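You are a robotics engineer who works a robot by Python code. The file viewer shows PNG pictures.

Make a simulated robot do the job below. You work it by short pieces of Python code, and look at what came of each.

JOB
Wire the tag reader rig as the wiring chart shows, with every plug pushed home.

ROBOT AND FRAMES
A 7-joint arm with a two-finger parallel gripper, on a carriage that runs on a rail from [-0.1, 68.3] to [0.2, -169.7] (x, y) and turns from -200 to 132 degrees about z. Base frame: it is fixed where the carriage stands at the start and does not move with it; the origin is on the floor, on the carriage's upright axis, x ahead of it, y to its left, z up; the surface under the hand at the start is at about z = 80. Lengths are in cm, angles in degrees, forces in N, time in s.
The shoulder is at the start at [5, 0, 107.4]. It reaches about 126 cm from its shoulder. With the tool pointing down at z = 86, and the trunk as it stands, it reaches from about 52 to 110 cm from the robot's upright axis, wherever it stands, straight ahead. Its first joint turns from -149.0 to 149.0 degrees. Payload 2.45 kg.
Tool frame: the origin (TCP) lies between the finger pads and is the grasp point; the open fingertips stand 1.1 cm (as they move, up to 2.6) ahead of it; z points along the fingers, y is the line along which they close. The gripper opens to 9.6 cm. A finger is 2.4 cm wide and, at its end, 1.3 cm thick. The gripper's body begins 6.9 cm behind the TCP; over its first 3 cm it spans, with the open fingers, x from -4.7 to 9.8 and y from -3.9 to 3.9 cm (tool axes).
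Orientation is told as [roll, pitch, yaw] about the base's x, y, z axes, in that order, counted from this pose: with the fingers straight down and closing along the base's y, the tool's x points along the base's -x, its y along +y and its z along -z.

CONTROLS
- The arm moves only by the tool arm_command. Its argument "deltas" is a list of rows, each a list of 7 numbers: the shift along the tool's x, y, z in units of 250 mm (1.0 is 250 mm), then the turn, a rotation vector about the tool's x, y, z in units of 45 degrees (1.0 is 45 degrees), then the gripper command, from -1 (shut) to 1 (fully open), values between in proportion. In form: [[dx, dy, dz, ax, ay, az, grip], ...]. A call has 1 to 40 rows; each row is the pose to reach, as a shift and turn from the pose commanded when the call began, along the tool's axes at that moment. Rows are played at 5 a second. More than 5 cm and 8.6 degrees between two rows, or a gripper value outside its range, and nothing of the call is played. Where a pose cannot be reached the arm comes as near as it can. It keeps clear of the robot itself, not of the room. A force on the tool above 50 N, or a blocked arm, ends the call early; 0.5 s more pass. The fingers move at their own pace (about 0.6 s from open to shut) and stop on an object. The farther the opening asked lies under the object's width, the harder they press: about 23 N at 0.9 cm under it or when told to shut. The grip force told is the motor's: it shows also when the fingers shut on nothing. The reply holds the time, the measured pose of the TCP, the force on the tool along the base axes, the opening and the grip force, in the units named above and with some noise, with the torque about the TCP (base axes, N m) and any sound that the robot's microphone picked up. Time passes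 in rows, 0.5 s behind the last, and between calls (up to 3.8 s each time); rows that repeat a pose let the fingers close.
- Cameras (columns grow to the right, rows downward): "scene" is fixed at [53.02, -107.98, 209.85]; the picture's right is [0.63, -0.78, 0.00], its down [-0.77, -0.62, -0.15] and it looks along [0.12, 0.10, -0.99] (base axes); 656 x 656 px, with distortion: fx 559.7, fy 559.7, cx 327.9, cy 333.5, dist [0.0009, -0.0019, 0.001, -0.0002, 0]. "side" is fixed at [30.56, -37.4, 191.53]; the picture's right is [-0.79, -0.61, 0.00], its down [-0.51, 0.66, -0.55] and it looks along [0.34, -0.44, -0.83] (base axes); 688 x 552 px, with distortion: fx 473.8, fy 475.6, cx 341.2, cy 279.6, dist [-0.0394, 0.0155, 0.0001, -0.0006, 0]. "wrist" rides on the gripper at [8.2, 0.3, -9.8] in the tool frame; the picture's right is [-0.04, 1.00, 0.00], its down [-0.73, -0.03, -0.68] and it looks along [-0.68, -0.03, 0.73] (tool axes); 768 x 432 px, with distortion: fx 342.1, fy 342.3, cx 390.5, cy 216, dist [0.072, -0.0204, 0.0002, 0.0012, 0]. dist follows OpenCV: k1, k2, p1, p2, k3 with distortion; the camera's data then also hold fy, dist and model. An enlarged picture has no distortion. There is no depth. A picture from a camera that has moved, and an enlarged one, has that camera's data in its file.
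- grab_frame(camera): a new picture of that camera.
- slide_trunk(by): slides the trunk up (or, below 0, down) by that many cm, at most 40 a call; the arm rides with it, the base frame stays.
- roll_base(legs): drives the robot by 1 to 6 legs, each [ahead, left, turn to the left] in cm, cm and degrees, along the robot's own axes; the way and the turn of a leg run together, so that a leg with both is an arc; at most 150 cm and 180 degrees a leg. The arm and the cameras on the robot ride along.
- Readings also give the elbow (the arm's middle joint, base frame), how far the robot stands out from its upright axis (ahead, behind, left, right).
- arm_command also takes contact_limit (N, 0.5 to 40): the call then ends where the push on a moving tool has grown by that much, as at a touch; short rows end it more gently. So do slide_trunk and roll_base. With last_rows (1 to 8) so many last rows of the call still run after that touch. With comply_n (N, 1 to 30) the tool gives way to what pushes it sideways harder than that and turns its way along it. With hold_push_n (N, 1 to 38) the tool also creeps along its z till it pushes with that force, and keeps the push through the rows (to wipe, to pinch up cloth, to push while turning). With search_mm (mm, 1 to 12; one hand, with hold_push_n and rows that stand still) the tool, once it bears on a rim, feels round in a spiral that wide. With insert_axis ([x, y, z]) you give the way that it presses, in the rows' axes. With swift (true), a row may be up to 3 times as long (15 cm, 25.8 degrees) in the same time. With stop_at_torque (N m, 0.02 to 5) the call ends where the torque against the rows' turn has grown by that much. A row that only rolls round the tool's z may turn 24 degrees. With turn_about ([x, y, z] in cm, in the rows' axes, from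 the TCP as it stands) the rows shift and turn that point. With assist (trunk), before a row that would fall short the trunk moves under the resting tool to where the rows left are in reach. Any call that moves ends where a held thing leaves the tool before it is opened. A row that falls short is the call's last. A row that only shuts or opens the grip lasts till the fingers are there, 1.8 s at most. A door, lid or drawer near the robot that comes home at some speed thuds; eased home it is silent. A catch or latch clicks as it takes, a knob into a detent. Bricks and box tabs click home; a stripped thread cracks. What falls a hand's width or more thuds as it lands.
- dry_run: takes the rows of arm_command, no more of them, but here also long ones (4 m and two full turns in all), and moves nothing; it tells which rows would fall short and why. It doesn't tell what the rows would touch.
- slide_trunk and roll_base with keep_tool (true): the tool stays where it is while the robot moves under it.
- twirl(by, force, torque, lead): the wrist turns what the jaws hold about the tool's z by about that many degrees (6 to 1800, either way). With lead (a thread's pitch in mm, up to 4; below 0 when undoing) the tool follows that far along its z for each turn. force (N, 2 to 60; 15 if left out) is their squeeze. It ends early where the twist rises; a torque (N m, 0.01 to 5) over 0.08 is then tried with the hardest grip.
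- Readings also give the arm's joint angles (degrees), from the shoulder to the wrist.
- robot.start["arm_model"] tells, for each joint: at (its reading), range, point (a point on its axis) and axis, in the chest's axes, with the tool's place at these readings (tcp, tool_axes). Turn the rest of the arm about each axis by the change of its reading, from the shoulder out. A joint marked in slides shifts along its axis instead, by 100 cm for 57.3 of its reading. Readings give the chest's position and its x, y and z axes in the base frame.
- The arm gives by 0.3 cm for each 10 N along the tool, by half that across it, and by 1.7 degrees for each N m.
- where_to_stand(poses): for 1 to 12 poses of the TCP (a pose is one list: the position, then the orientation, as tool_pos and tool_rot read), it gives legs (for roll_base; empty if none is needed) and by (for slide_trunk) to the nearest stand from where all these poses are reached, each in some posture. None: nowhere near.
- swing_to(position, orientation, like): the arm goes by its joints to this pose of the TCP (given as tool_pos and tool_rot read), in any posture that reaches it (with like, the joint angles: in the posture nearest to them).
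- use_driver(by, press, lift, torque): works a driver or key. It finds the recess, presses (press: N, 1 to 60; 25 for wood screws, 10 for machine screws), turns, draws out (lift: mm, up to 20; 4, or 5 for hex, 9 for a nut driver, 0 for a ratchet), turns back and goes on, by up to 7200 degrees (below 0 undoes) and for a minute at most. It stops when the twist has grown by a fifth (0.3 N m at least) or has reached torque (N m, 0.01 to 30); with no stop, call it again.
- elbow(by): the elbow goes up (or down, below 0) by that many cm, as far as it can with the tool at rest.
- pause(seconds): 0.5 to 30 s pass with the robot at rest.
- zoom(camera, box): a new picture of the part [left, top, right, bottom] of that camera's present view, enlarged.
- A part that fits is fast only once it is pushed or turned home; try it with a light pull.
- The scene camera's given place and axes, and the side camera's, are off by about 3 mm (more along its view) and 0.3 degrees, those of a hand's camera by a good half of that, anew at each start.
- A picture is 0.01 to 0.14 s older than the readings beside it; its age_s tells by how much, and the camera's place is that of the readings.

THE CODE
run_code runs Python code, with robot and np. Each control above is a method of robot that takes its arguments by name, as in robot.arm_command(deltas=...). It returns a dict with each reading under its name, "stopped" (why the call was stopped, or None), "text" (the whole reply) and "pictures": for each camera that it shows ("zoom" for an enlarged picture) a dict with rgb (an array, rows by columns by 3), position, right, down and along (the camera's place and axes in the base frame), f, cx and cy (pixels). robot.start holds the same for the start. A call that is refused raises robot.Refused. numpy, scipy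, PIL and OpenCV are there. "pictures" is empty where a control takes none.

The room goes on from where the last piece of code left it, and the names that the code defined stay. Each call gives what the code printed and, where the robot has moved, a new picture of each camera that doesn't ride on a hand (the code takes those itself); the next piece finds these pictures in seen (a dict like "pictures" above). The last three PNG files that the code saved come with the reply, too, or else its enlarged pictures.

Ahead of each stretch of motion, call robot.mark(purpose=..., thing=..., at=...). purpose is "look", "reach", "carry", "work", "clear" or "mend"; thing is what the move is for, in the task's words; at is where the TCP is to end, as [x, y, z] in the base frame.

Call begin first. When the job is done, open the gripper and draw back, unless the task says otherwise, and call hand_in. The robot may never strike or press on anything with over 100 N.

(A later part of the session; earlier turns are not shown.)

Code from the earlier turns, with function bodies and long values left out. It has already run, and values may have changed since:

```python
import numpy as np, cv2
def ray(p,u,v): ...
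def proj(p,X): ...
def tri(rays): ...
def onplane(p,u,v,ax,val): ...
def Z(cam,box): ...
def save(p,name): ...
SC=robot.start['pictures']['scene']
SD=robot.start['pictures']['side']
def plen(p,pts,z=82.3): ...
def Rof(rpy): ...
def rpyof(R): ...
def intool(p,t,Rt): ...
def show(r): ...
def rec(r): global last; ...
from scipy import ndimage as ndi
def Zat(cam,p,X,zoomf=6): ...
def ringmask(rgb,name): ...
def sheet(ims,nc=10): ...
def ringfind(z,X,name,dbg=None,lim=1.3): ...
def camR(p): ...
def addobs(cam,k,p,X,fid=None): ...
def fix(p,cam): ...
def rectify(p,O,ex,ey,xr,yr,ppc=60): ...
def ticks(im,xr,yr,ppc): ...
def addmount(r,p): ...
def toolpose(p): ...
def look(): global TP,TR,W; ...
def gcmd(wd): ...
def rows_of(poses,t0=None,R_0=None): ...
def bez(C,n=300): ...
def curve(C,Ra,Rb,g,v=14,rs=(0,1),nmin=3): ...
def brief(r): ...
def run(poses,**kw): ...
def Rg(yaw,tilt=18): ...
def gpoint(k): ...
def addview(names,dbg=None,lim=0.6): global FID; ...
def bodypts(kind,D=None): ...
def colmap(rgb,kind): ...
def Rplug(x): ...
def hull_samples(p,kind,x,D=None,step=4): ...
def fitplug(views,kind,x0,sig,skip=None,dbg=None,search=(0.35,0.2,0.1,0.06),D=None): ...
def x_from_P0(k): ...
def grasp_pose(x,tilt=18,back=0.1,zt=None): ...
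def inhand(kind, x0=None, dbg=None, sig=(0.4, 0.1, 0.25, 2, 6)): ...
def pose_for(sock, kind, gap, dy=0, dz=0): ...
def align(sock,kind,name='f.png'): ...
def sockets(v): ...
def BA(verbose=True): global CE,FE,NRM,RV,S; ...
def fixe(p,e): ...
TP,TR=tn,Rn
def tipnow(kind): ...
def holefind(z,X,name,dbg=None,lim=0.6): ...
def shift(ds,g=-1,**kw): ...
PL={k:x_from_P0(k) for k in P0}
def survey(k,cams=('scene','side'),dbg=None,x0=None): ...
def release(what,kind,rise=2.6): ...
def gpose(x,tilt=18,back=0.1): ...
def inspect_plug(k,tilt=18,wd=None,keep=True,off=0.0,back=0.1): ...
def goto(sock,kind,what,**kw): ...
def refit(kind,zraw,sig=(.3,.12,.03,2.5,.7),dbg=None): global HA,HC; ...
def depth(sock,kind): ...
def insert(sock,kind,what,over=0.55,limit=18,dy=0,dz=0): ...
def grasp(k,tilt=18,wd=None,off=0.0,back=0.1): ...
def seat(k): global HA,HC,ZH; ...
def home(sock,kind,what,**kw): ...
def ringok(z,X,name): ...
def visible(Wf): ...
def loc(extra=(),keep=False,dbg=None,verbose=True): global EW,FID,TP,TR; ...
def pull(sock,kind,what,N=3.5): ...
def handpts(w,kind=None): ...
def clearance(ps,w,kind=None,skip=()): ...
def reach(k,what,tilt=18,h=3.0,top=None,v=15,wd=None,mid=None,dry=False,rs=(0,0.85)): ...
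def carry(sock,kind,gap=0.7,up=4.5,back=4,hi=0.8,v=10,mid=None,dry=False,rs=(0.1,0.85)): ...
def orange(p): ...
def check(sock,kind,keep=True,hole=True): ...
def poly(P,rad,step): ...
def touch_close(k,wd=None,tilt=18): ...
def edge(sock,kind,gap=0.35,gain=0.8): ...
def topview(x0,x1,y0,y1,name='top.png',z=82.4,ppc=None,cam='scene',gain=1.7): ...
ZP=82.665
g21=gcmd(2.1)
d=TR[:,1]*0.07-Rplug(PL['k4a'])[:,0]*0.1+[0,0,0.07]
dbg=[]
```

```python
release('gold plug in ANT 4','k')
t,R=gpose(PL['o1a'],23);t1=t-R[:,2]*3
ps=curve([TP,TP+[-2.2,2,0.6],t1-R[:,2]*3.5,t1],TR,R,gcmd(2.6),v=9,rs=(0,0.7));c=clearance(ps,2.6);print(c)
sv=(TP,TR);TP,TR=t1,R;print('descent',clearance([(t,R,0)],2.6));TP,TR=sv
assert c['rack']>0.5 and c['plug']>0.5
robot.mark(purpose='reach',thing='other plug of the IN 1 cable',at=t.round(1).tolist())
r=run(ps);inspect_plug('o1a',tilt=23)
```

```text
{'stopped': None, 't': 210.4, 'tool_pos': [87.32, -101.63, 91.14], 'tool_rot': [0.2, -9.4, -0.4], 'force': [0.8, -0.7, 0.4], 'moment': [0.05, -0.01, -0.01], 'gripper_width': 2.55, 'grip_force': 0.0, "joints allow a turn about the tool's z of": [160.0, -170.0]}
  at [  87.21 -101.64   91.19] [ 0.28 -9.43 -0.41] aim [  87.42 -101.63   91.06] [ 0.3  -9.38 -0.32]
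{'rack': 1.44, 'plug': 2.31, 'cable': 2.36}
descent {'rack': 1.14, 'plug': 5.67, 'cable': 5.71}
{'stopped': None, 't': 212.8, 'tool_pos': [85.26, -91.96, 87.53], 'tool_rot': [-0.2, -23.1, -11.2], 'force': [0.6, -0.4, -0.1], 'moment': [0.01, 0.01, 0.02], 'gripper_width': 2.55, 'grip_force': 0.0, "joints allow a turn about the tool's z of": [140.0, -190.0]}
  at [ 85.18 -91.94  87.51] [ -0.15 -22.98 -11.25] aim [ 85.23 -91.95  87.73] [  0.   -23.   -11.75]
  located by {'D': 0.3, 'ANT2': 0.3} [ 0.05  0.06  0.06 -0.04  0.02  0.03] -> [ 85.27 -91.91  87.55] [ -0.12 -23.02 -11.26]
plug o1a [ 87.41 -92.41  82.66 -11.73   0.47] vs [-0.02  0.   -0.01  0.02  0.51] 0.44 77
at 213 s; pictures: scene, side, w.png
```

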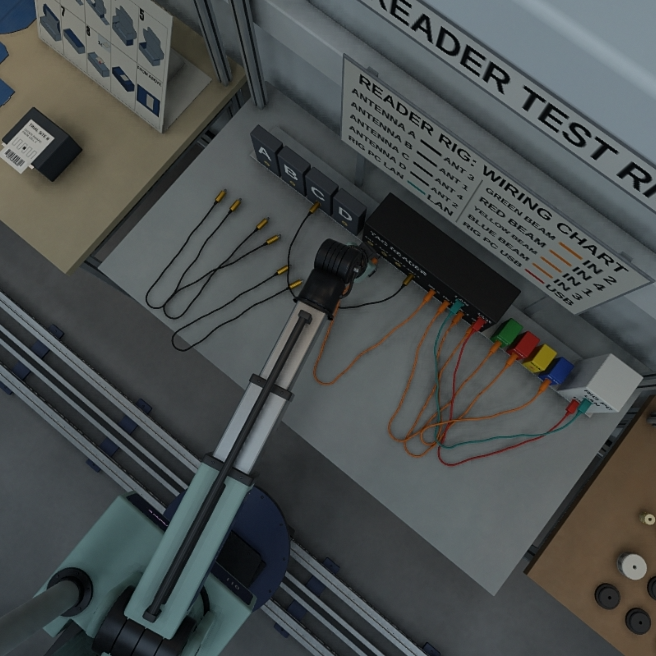

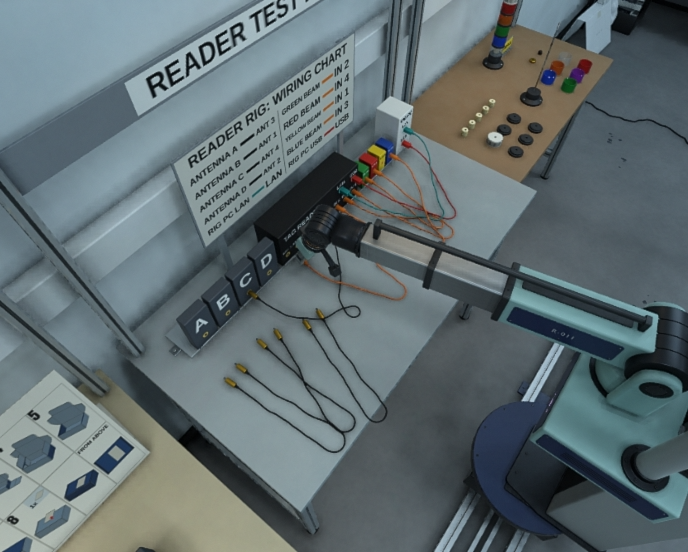

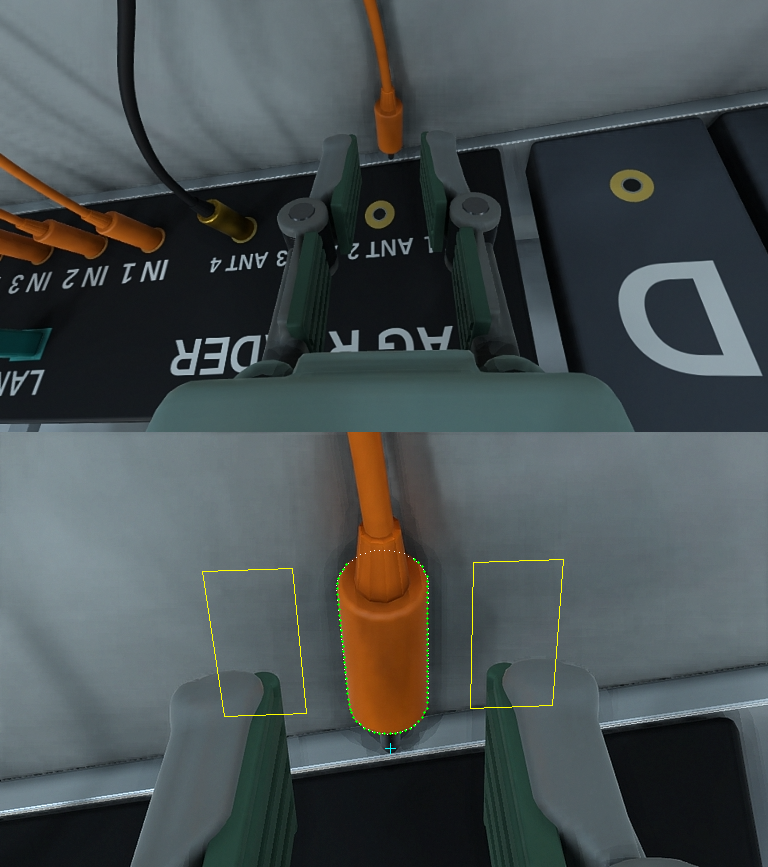

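```python
if grasp('o1a',tilt=23):
    t1,R1=pose_for('Y','o',0.7)
    C=[TP,TP+[-4,0,6],[77,-97,98],[77,-112,99],[77.5,-130,99],[81,-135.5,95],t1+[-2,0,1.2],t1+[-1,0,0.2],t1]
    ps=curve(C,TR,R1,-1,v=12,rs=(0.08,0.6));c=clearance(ps[1:],1.3,'o');print(c,len(ps));print(np.array([p[0] for p in ps]).round(1).tolist())
    assert c['plug']>1 and c['cable']>0.8
    robot.mark(purpose='carry',thing='IN 1 cable plug to the yellow beam socket',at=pose_for('Y','o',-1.3)[0].round(1).tolist())
    r=run(ps);check('Y','o')
```

```text
{'stopped': None, 't': 216.1, 'tool_pos': [86.36, -92.42, 84.97], 'tool_rot': [-0.1, -23.1, -11.7], 'force': [0.6, 0.0, -0.4], 'moment': [0.03, -0.03, 0.02], 'gripper_width': 1.3, 'grip_force': 23.1, "joints allow a turn about the tool's z of": [140.0, -190.0], 'a touch in row 13; it went on from row 14': ''}
  at [ 86.36 -92.33  84.76] [ -0.05 -23.   -11.78] aim [ 86.36 -92.19  84.61] [ -0.   -23.   -11.73]
in hand [ 87.44 -92.58  82.65 -11.32   0.34] fit 0.58 73 [-0.15 -0.04  2.42] [-0.923  0.008  0.386] width 1.3 tool z 84.82
{'rack': 0.54, 'plug': 1.89, 'cable': 2.18} 25
[[86.0, -92.3, 85.4], [85.3, -92.5, 86.4], [84.5, -92.8, 87.5], [83.6, -93.4, 88.9], [82.6, -94.4, 90.3], [81.7, -95.9, 91.7], [80.8, -97.8, 93.0], [80.1, -100.1, 94.1], [79.5, -102.6, 95.1], [79.0, -105.4, 95.8], [78.8, -108.3, 96.3], [78.6, -111.3, 96.7], [78.6, -114.4, 96.8], [78.7, -117.4, 96.8], [78.9, -120.4, 96.6], [79.2, -123.2, 96.3], [79.7, -125.9, 95.7], [80.3, -128.4, 95.0], [81.0, -130.6, 94.0], [81.7, -132.4, 92.9], [82.6, -133.7, 91.7], [83.5, -134.6, 90.4], [84.3, -135.0, 89.3], [85.1, -135.1, 88.5], [85.7, -135.1, 88.2]]
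{'stopped': None, 't': 221.6, 'tool_pos': [85.45, -135.05, 88.04], 'tool_rot': [-0.2, -22.2, -0.7], 'force': [0.1, 0.2, -1.2], 'moment': [0.03, -0.01, 0.0], 'gripper_width': 1.3, 'grip_force': 23.1, "joints allow a turn about the tool's z of": [190.0, -150.0]}
  at [  85.51 -135.05   88.07] [ -0.08 -22.3   -0.51] aim [  85.71 -135.11   88.17] [  0.   -22.7   -0.36]
  located by {'Y': 0.2} [ 0.02 -0.06 -0.    0.04  0.02  0.  ] -> [  85.48 -135.03   88.01] [ -0.07 -22.27  -0.5 ]
slip [-0.    0.   -0.    0.02  0.01] 0.4
tip-socket [-0.95  0.07 -0.19] plug yaw,pitch [-0.1 -0.4]
at 222 s; pictures: scene, side, h.png, w.png
```

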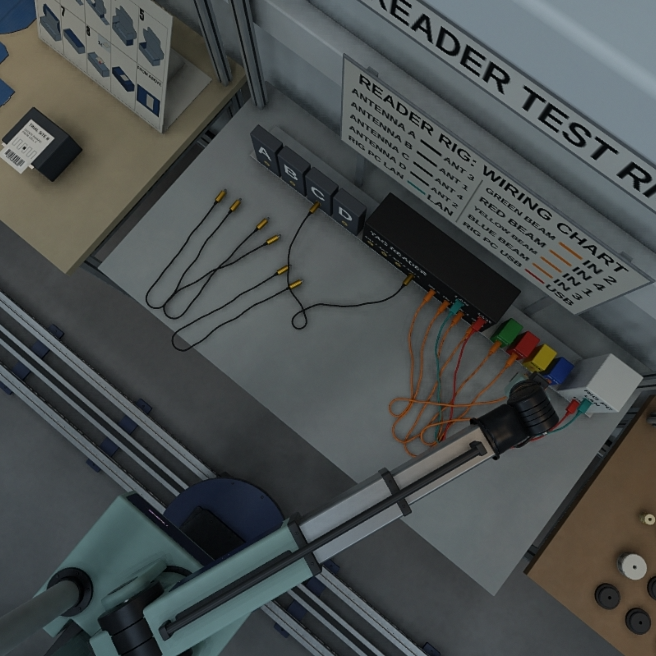

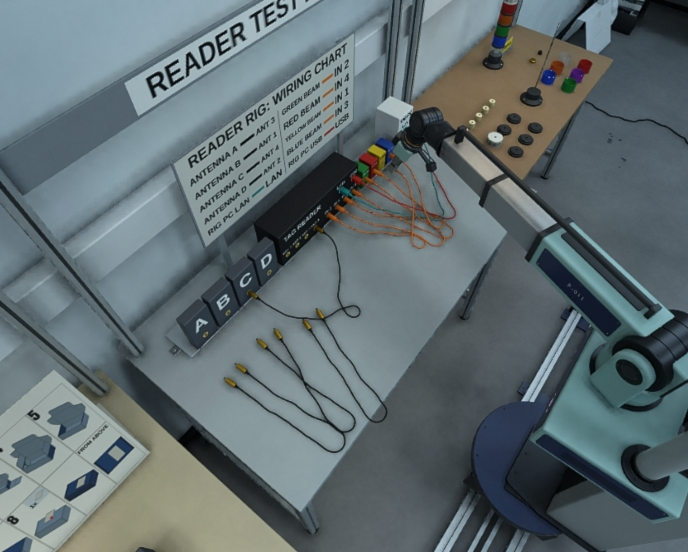

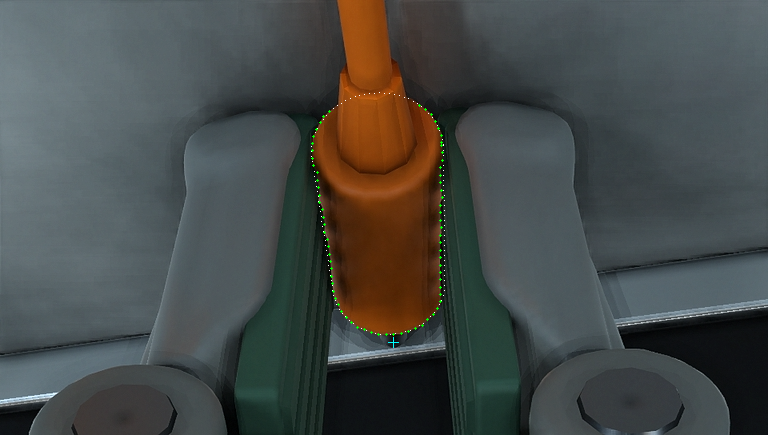

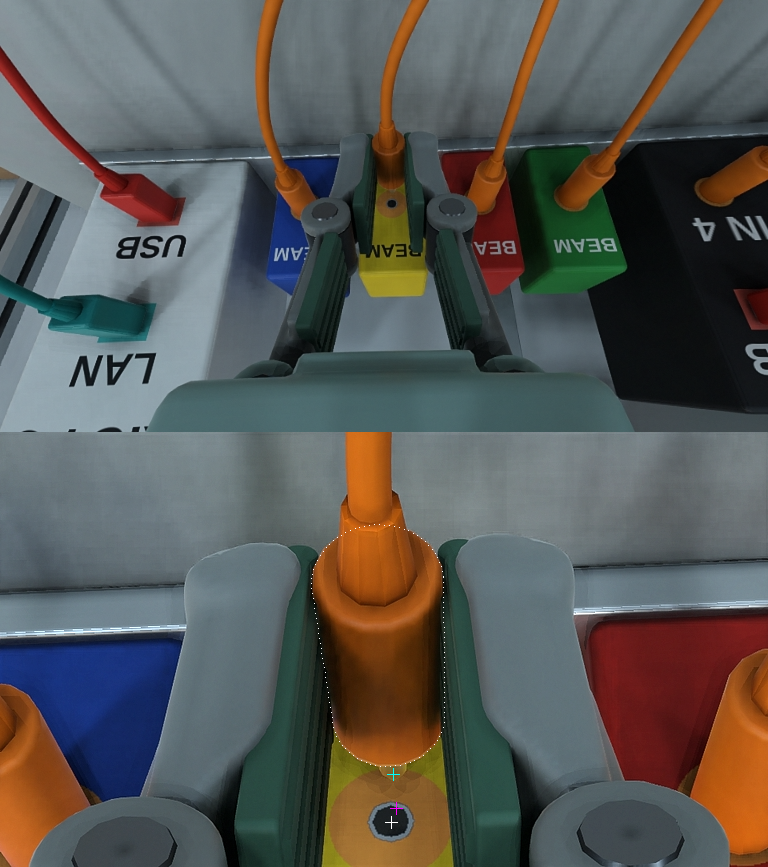

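```python
edge('Y','o',gap=0.45,gain=0.65)
e=tipnow('o')-S['Y']
if np.hypot(e[1],e[2])<0.13:
    ok=home('Y','o','the orange plug in the yellow beam socket',dy=0.3*e[1],dz=0.3*e[2])
    im=topview(42,92,-104,-50)
```

```text
{'stopped': None, 't': 222.3, 'tool_pos': [85.95, -135.18, 88.12], 'tool_rot': [0.1, -22.8, -0.8], 'force': [0.5, 0.0, -0.1], 'moment': [-0.02, 0.0, -0.01], 'gripper_width': 1.3, 'grip_force': 22.7, "joints allow a turn about the tool's z of": [190.0, -150.0]}
  at [  86.17 -135.05   88.21] [  0.21 -22.64  -0.74] aim [  85.96 -135.08   88.11] [  0.   -22.7   -0.36]
  located by {'Y': 0.2} [-0.02 -0.09 -0.    0.05 -0.02 -0.  ] -> [  86.12 -135.07   88.12] [  0.21 -22.59  -0.75]
slip [ 0.01  0.   -0.    0.02  0.08] 0.4
tip-socket [-0.29  0.02 -0.05] plug yaw,pitch [-0.2 -0.1]
{'stopped': None, 't': 225.1, 'tool_pos': [87.72, -135.14, 88.19], 'tool_rot': [-0.2, -22.3, -0.1], 'force': [-10.2, 0.1, -0.2], 'moment': [0.0, 0.2, 0.01], 'gripper_width': 1.3, 'grip_force': 23.1, "joints allow a turn about the tool's z of": [190.0, -150.0], 'heard': 'snap'}
  at [  87.68 -135.13   88.24] [ -0.2  -22.29  -0.02] aim [  88.26 -135.1    88.15] [  0.   -22.7   -0.36]
  tip-socket [ 1.25 -0.01  0.04] home at 1.3
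{'stopped': None, 't': 226.0, 'tool_pos': [87.69, -135.12, 88.14], 'tool_rot': [-0.3, -23.2, -0.2], 'force': [2.7, -2.6, 0.2], 'mean force': [2.66, -2.71, -0.58], 'moment': [-0.05, -0.05, -0.08], 'gripper_width': 1.3, 'grip_force': 22.9, "joints allow a turn about the tool's z of": [190.0, -150.0]}
  at [  87.69 -135.04   88.23] [ -0.37 -23.22  -0.14] aim [  87.02 -135.13   88.24] [ -0.2  -22.29  -0.02]
  tip-socket [1.3  0.06 0.09] home at 1.3
HOLDS
at 226 s; pictures: scene, side, w.png, f.png, top.png
```

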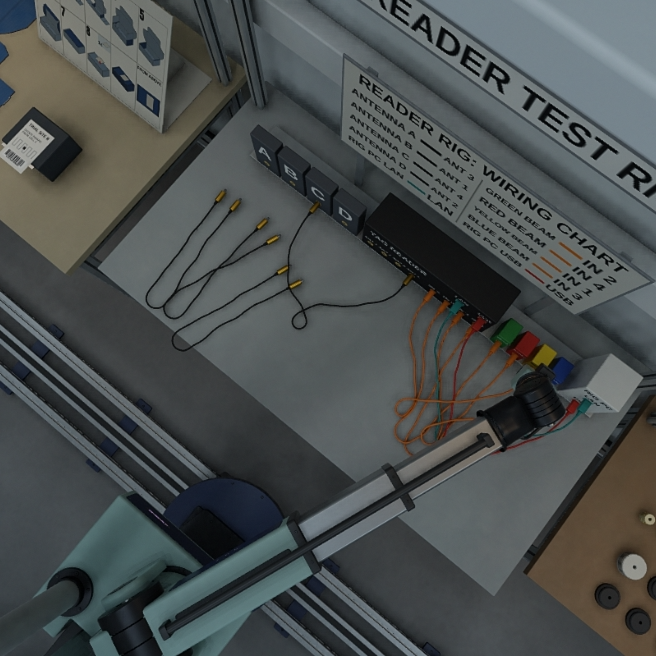

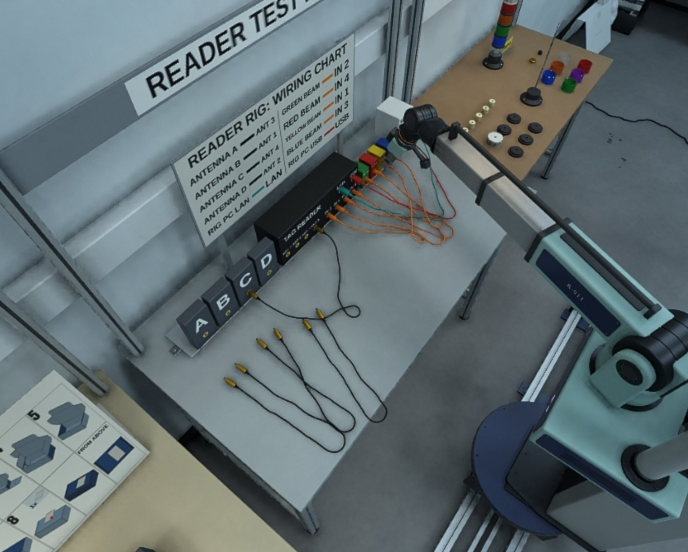

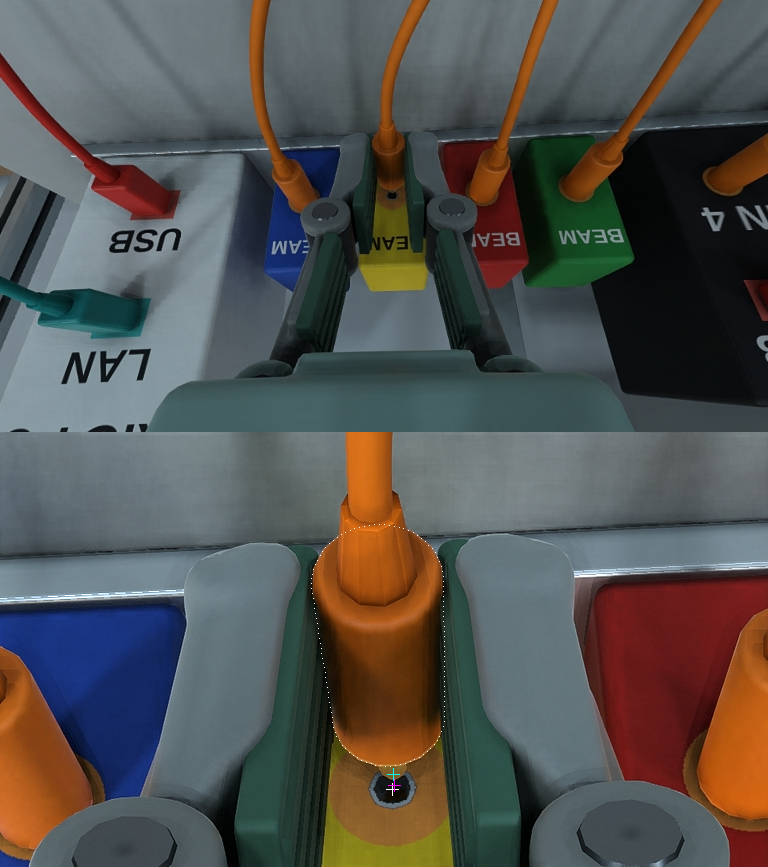

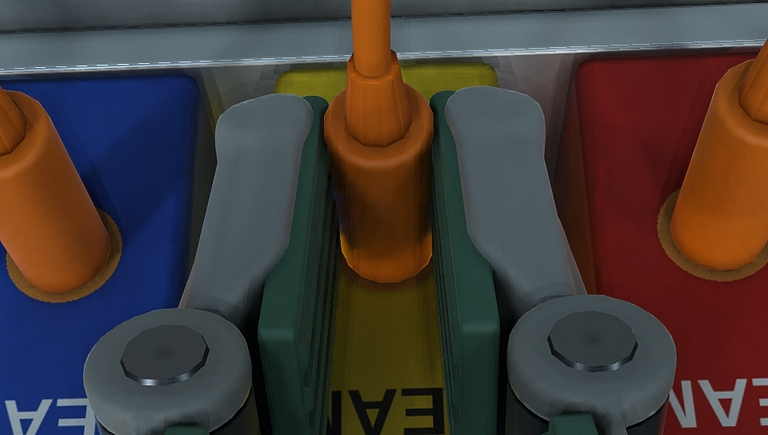

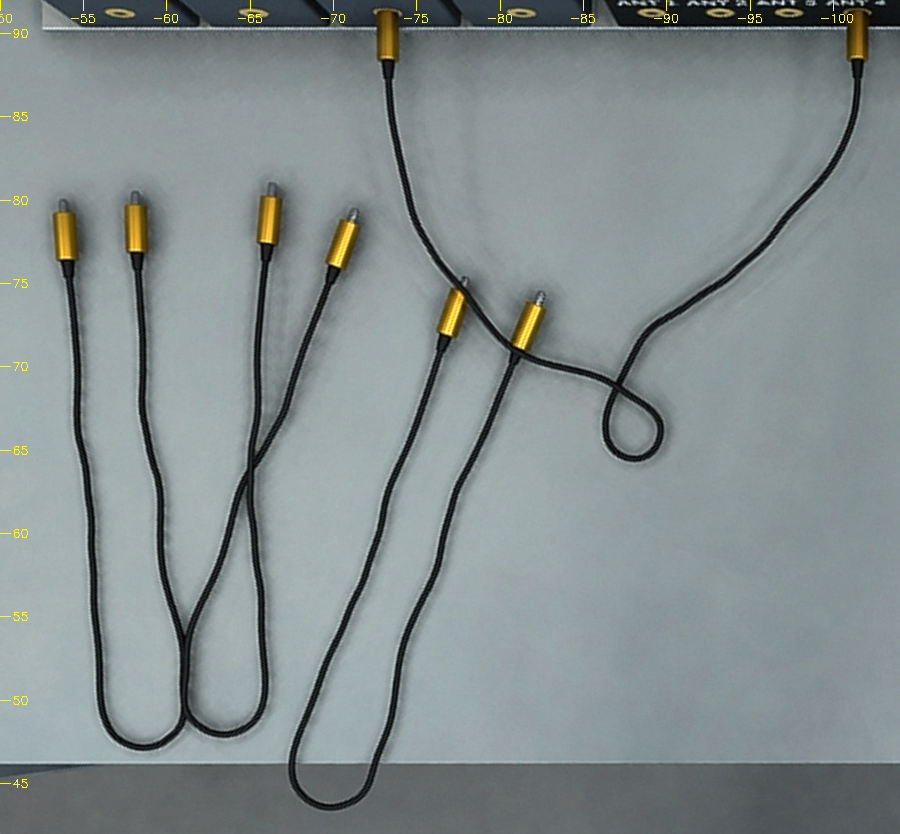

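```python
survey('k3b',x0=[72.4,-81.6,0,-22,0]);survey('k3a',x0=[73.1,-77.1,0,-19,0])
def darkmap(p):
    g=ndi.gaussian_filter(p['rgb'].astype(float).max(2),0.7);return ndi.distance_transform_edt(g<0.5*np.median(g))
def strand(ys,x0,x1,c=[74,-80,83]):
    a=fix(Zat('scene',fix(SC,'scene'),c),'scene');b=fix(Zat('side',fix(SD,'side'),c),'side');da,db=darkmap(a),darkmap(b);out=[]
    for y,xa,xb in zip(ys,x0,x1):
        xx,zz=np.meshgrid(np.arange(xa,xb,0.04),np.arange(82,86,0.04));P=np.stack([xx.ravel(),np.full(xx.size,y),zz.ravel()],1)
        ua,ub=proj(a,P),proj(b,P);sc=ndi.map_coordinates(da,[ua[:,1],ua[:,0]],order=1)*ndi.map_coordinates(db,[ub[:,1],ub[:,0]],order=1);out.append(np.r_[P[sc.argmax()],sc.max()])
    return np.array(out)
ys=np.arange(-75,-86,-1.);xc=np.interp(-ys,[75,76,78,80,82,85],[79.5,77,74.3,71.7,70.5,69.7]);ST=strand(ys,xc-1.2,xc+1.2)
for k in('k3b','k3a'):
    print(k,'along, left, z');print(np.c_[((ST[:,:3]-PL[k][:3])@Rplug(PL[k]))[:,:2],ST[:,2:]].round(2).tolist())
```

```text
survey k3b [ 72.35 -81.74  82.66 -22.57   0.23] moved [ 0.61 -0.48 -3.16] 0.22 168
survey k3a [ 73.18 -77.29  82.66 -19.38   0.01] moved [ 0.05  0.01 -0.02] 0.2 162
k3b along, left, z
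[[5.06, 9.4, 85.04, 19.89], [2.4, 7.21, 84.48, 20.17], [1.27, 5.66, 84.08, 20.0], [0.59, 4.3, 83.88, 24.25], [-0.33, 2.83, 83.68, 25.84], [-1.12, 1.42, 83.36, 25.0], [-1.84, 0.04, 82.44, 108.96], [-1.68, -0.98, 83.12, 23.32], [-1.62, -2.03, 83.0, 21.49], [-1.44, -3.04, 82.92, 22.07], [-1.23, -4.04, 82.76, 20.42]]
k3a along, left, z
[[6.26, 4.63, 85.04, 19.89], [3.48, 2.59, 84.48, 20.17], [2.27, 1.11, 84.08, 20.0], [1.52, -0.22, 83.88, 24.25], [0.51, -1.63, 83.68, 25.84], [-0.34, -2.99, 83.36, 25.0], [-1.14, -4.33, 82.44, 108.96], [-1.04, -5.36, 83.12, 23.32], [-1.03, -6.41, 83.0, 21.49], [-0.91, -7.43, 82.92, 22.07], [-0.76, -8.44, 82.76, 20.42]]
at 226 s; pictures: 854_zoom.png, 855_zoom.png, 856_zoom.png
```

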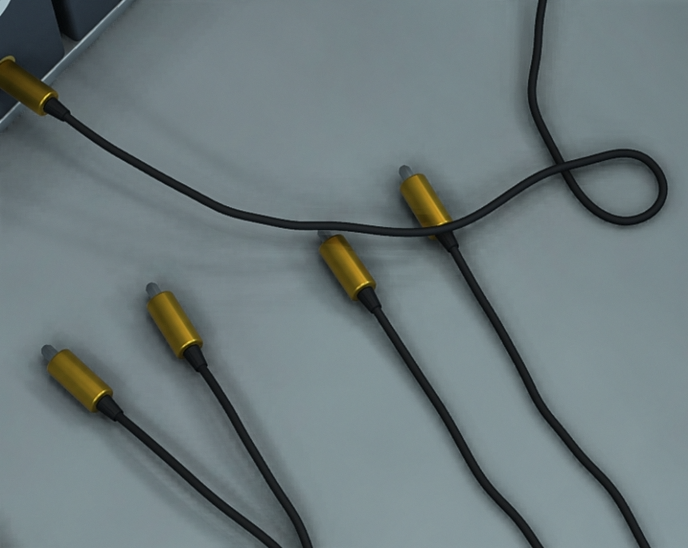

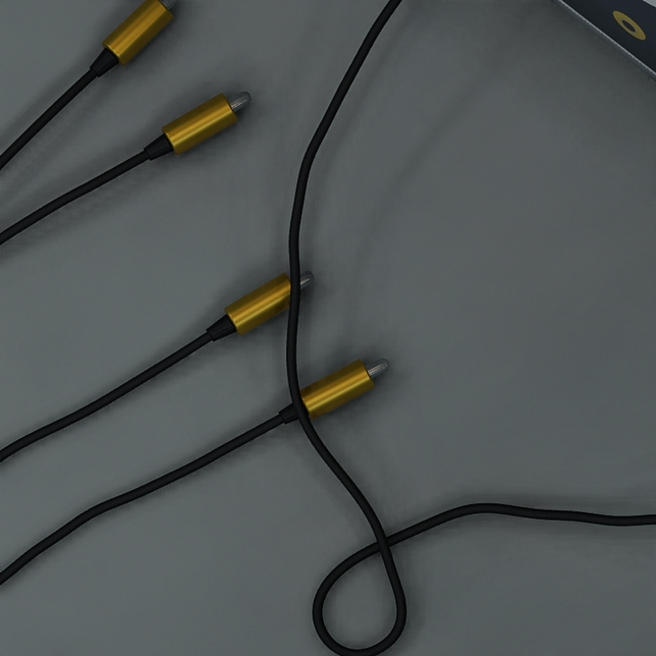

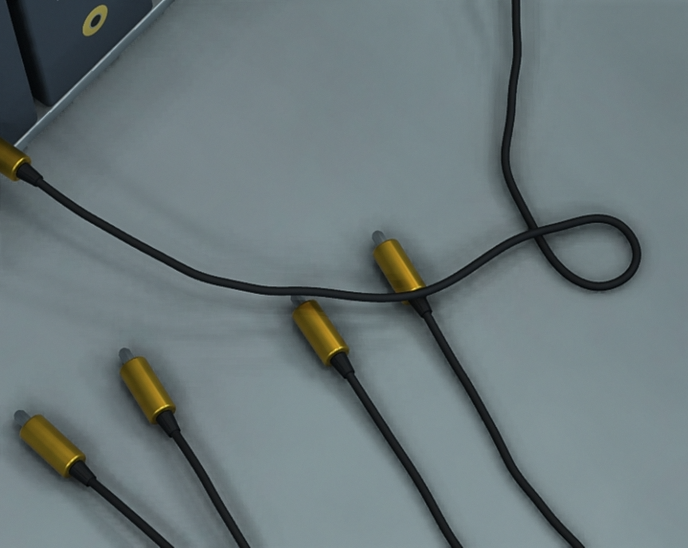

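```python
release('orange plug in the yellow beam socket','o')
g26=gcmd(2.6)
t,R=gpose(PL['k3b']);ax=Rplug(PL['k3b'])[:,0];tB=t+ax*2.2+[0,0,0.25];tA=tB-R[:,2]*3.2
C=[TP,TP+[-4,1,8],[77,-118,99],[74,-90,98],tA-R[:,2]*5,tA]
ps=curve(C,TR,R,g26,v=17,rs=(0.3,0.9));c=clearance(ps,2.6);print(c,len(ps));assert c['plug']>1 and c['cable']>0.8
robot.mark(purpose='reach',thing='black cable plug for ANT 2',at=t.round(1).tolist())
r=run(ps);loc(keep=True)
def marks(poses,wd):
    im=W['rgb'].copy();Wc=fixe(W,EW)
    for (tt,R),c in zip(poses,((255,255,0),(0,255,255))):
        for s in(-1,1):
            q=[tt+R@[a_,s*b_,2.55] for a_,b_ in((1.2,wd/2),(1.2,wd/2+1.3),(-1.2,wd/2+1.3),(-1.2,wd/2))];cv2.polylines(im,[proj(Wc,q).round().astype(np.int32)],True,c,1)
    save(im,'w.png')
marks([(tB,R),(t,R)],2.6)
```

```text
{'stopped': None, 't': 228.4, 'tool_pos': [86.72, -135.2, 90.84], 'tool_rot': [-0.1, -23.1, 0.1], 'force': [0.0, 0.6, 0.5], 'moment': [0.0, -0.03, 0.01], 'gripper_width': 2.59, 'grip_force': 0.1, "joints allow a turn about the tool's z of": [190.0, -150.0]}
  at [  86.79 -135.03   90.89] [ -0.1  -23.07   0.04] aim [  86.91 -135.04   90.83] [ -0.37 -23.22  -0.14]
{'rack': 1.46, 'plug': 2.48, 'cable': 2.47} 20
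{'stopped': None, 't': 232.9, 'tool_pos': [72.7, -82.0, 88.27], 'tool_rot': [0.2, -18.1, -22.7], 'force': [0.2, 0.5, -0.5], 'moment': [-0.01, 0.02, -0.04], 'gripper_width': 2.59, 'grip_force': 0.1, "joints allow a turn about the tool's z of": [120.0, -220.0]}
  at [ 72.81 -81.96  88.16] [  0.18 -17.95 -22.72] aim [ 72.69 -81.88  88.25] [  0.   -18.   -22.57]
  located by {'ANT1': 0.1, 'ANT2': 0.1} [-0.01  0.02 -0.01 -0.02 -0.01  0.  ] -> [ 72.81 -81.97  88.19] [  0.18 -17.97 -22.72]
at 233 s; pictures: scene, side, w.png
```

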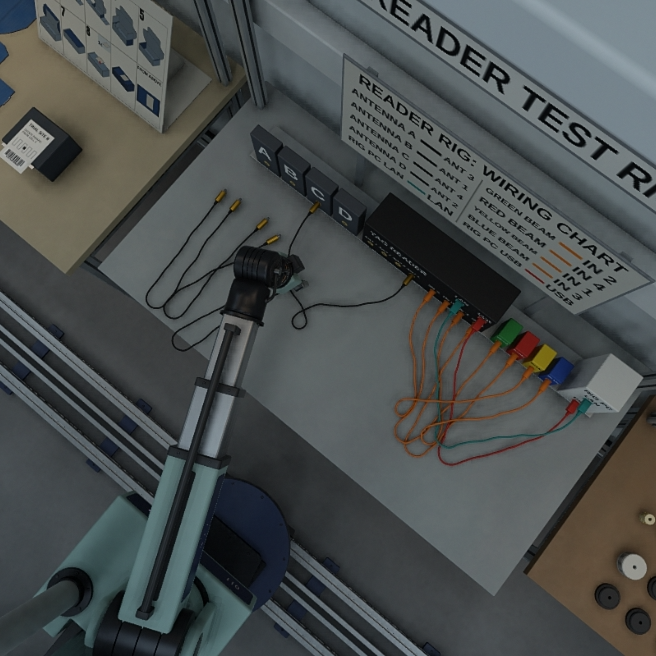

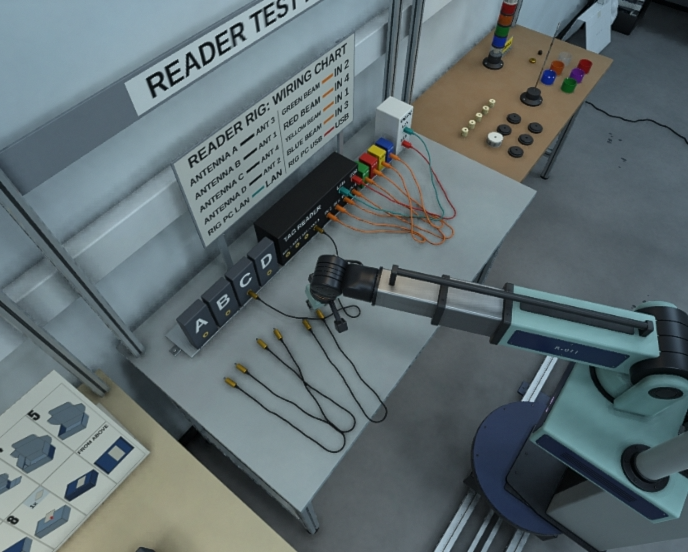

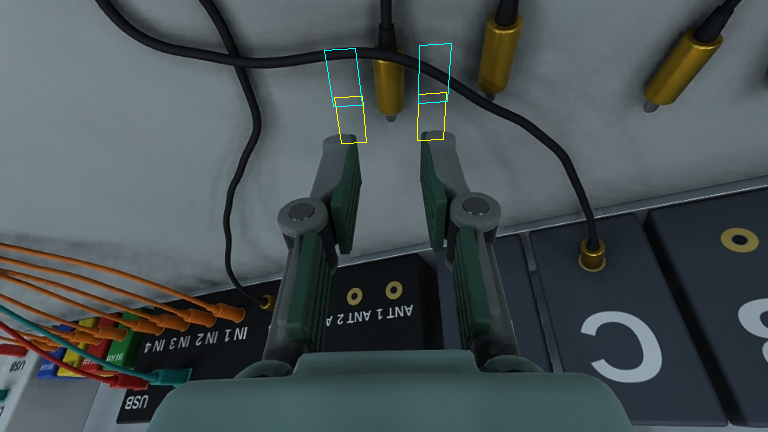

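```python
pts=poly([TP,tB+ax*0.1,t+[0,0,0.2]],[1.1],0.48)
r=run([(p,R,g26) for p in pts],contact_limit=4)
inspect_plug('k3b',keep=False)
```

```text
{'stopped': None, 't': 235.5, 'tool_pos': [71.39, -81.44, 85.2], 'tool_rot': [0.2, -18.1, -22.7], 'force': [0.6, 0.3, 0.9], 'moment': [-0.01, -0.03, -0.01], 'gripper_width': 2.59, 'grip_force': 0.5, "joints allow a turn about the tool's z of": [120.0, -220.0]}
  at [ 71.62 -81.43  85.25] [  0.26 -18.05 -22.68] aim [ 71.57 -81.42  85.15] [  0.   -18.   -22.57]
  located by {'ANT1': 0.4, 'ANT2': 0.5} [-0.03 -0.07  0.    0.08 -0.05  0.01] -> [ 71.56 -81.45  85.18] [  0.25 -17.97 -22.73]
plug k3b [ 72.38 -81.75  82.67 -22.72   0.03] vs [ 0.04 -0.    0.01 -0.15 -0.2 ] 0.18 69
at 236 s; pictures: scene, side, w.png
```

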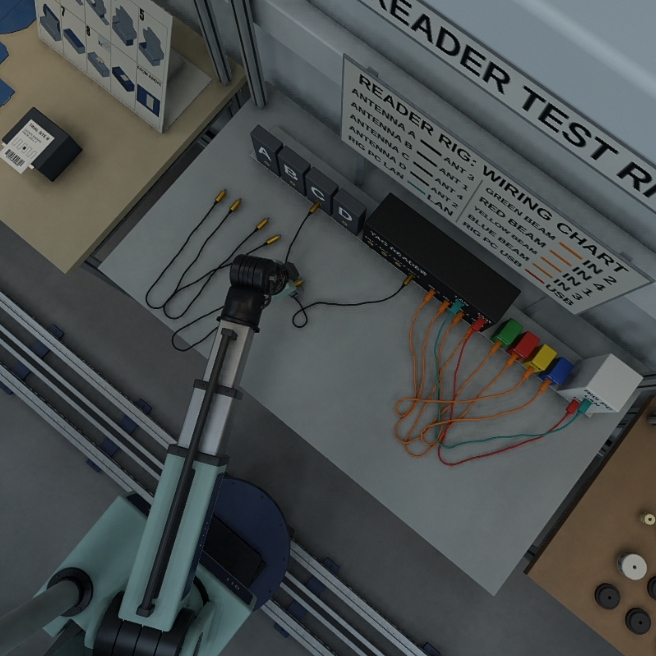

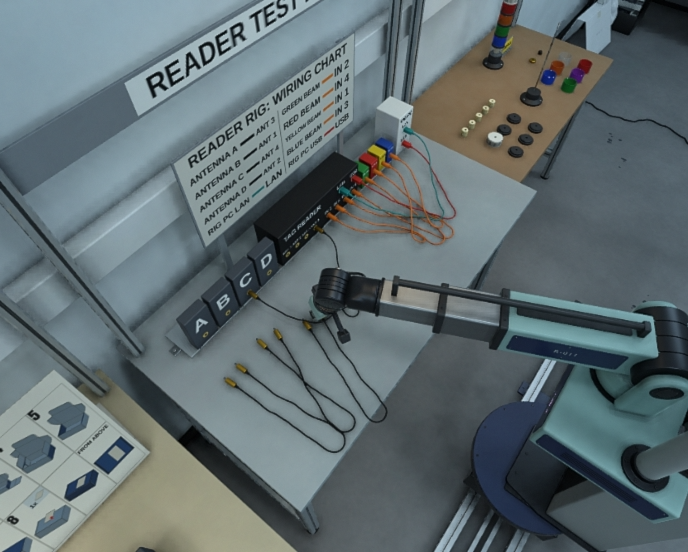

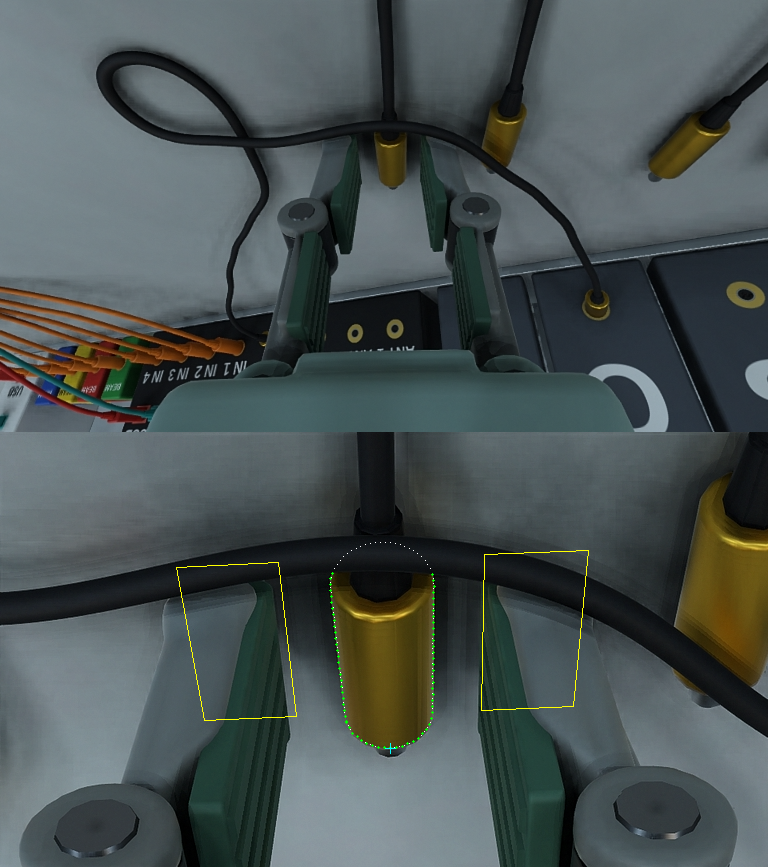

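```python
r=touch_close('k3b')
if TP[2]<85.2 and seat('k3b'):
    t1,R1=pose_for('ANT2','k',0.7)
    ps=curve([TP,TP+ax*3+[0,0,1.6],TP+ax*7+[0,-2,2.8],t1+[-4,0.5,0.2],t1],TR,R1,-1,v=7,rs=(0.3,0.9));c=clearance(ps,1.3,'k');print(c,len(ps));assert c['plug']>0.5
    robot.mark(purpose='carry',thing='black cable plug to ANT 2',at=pose_for('ANT2','k',-0.9)[0].round(1).tolist())
    r=run(ps);check('ANT2','k')
```

```text
{'stopped': None, 't': 238.0, 'tool_pos': [71.49, -81.37, 84.93], 'tool_rot': [-0.5, -18.2, -22.4], 'force': [0.3, -0.3, 0.1], 'moment': [-0.03, 0.01, -0.01], 'gripper_width': 1.27, 'grip_force': 22.9, "joints allow a turn about the tool's z of": [120.0, -220.0], 'a touch in row 6; it went on from row 7': ''}
  at [ 71.43 -81.44  84.79] [ -0.49 -18.26 -22.55] aim [ 71.61 -81.42  84.59] [  0.   -18.   -22.72]
in hand [ 72.26 -81.8   82.66 -22.22  -0.03] fit 0.44 62 [-0.17 -0.04  2.32] [-0.949  0.008  0.314] width 1.27 tool z 84.81
{'rack': 0.64, 'plug': 5.43, 'cable': 5.79} 16
{'stopped': None, 't': 241.7, 'tool_pos': [86.39, -93.67, 88.1], 'tool_rot': [0.0, -18.0, -0.3], 'force': [0.4, 0.4, -0.6], 'moment': [0.06, 0.0, 0.01], 'gripper_width': 1.27, 'grip_force': 23.3, "joints allow a turn about the tool's z of": [160.0, -180.0]}
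  at [ 86.36 -93.68  88.05] [  0.14 -17.93  -0.28] aim [ 86.27 -93.61  88.14] [ -0.   -18.3   -0.33]
  located by {'D': 0.2, 'ANT2': 0.2} [ 0.    0.01 -0.04 -0.01  0.02  0.  ] -> [ 86.33 -93.67  88.09] [  0.16 -17.94  -0.27]
slip [-0.   -0.    0.   -0.06  0.11] 0.37
tip-socket [-0.65 -0.05 -0.07] plug yaw,pitch [ 0.2 -0.4]
at 242 s; pictures: scene, side, h.png, w.png
```

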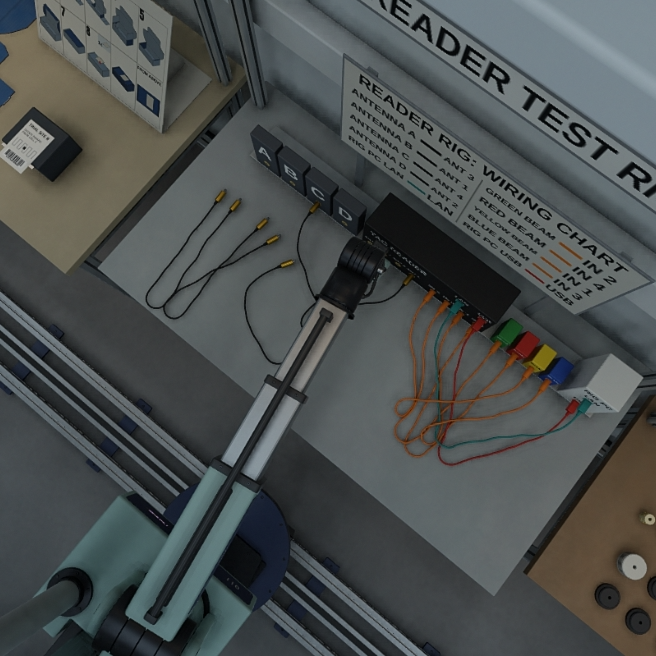

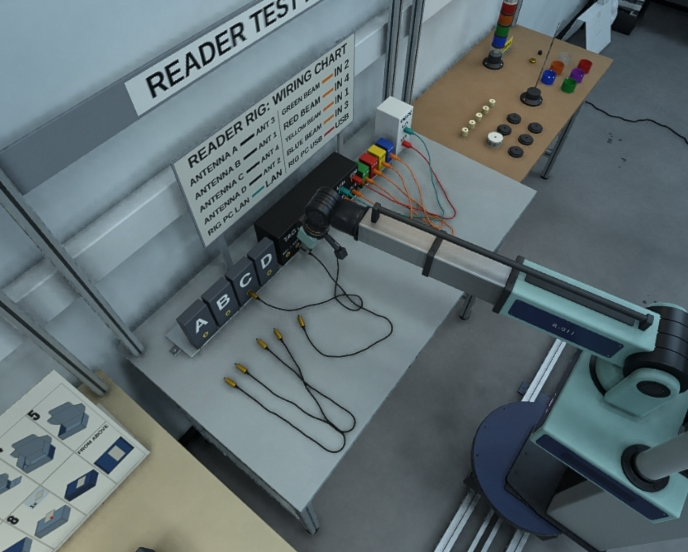

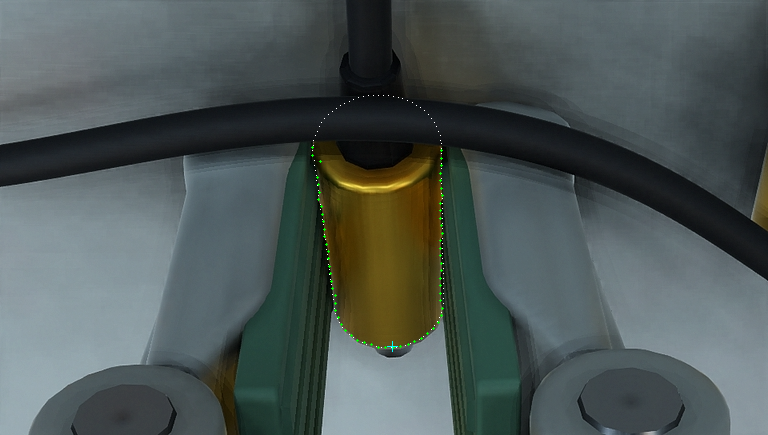

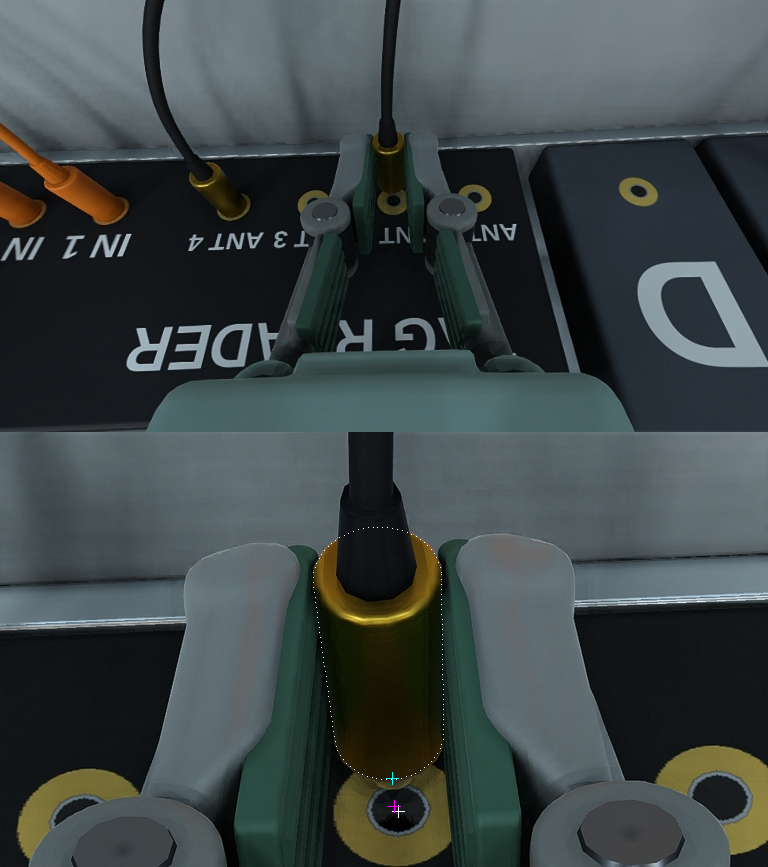

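```python
def home2(sock,kind,what):
    e=tipnow(kind)-S[sock]
    if np.hypot(e[1],e[2])>0.19: edge(sock,kind,gap=0.45,gain=0.65);e=tipnow(kind)-S[sock]
    return home(sock,kind,what,dy=0.2*e[1],dz=0.25*e[2])
def findgold(near,rad=4):
    z=fix(Zat('scene',fix(SC,'scene'),[near[0],near[1],82.9]),'scene');ppc=20
    im=rectify(z,np.array([near[0],near[1],82.8]),np.array([1.,0,0]),np.array([0,1.,0]),(-rad,rad),(-rad,rad),ppc);m=colmap(im,'k')>22
    lab,n=ndi.label(m);best=None
    for i in range(1,n+1):
        v,u=np.nonzero(lab==i)
        if len(u)<600: continue
        P=np.stack([near[0]-rad+u/ppc,near[1]+rad-v/ppc],1);c=P.mean(0);d=np.linalg.svd(P-c,full_matrices=False)[2][0];d*=np.sign(d[0])
        if best is None or np.linalg.norm(c-near)<np.linalg.norm(best[:2]-near): best=np.r_[c,ZP,np.degrees(np.arctan2(d[1],d[0])),0]
    return best
ok=home2('ANT2','k','the gold plug in ANT 2')
survey('k3a',x0=findgold(onplane(fix(seen['scene'],'scene'),287,264,2,82.8)[:2]))
im=topview(55,92,-100,-62)
```

```text
{'stopped': None, 't': 244.2, 'tool_pos': [87.88, -93.59, 88.27], 'tool_rot': [-0.2, -17.9, -0.2], 'force': [-12.7, -0.5, -1.5], 'moment': [-0.05, 0.28, -0.03], 'gripper_width': 1.27, 'grip_force': 22.9, "joints allow a turn about the tool's z of": [160.0, -180.0], 'heard': 'snap'}
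  at [ 87.88 -93.54  88.21] [ -0.07 -17.81  -0.28] aim [ 88.42 -93.62  88.12] [ -0.   -18.3   -0.33]
  tip-socket [0.87 0.01 0.05] home at 0.9
{'stopped': None, 't': 245.1, 'tool_pos': [87.85, -93.59, 88.22], 'tool_rot': [-0.3, -18.7, -0.3], 'force': [3.8, -1.2, 0.4], 'mean force': [2.71, -1.87, -0.08], 'moment': [-0.03, -0.06, -0.07], 'gripper_width': 1.27, 'grip_force': 22.4, "joints allow a turn about the tool's z of": [160.0, -180.0]}
  at [ 87.85 -93.61  88.22] [ -0.13 -18.59  -0.32] aim [ 87.08 -93.6   88.21] [ -0.09 -17.81  -0.3 ]
  tip-socket [0.86 0.01 0.05] home at 0.9
HOLDS
survey k3a [ 75.31 -76.75  82.67 -25.     0.12] moved [ 2.14  0.54 -5.62] 0.21 176
at 245 s; pictures: scene, side, f.png, top.png
```

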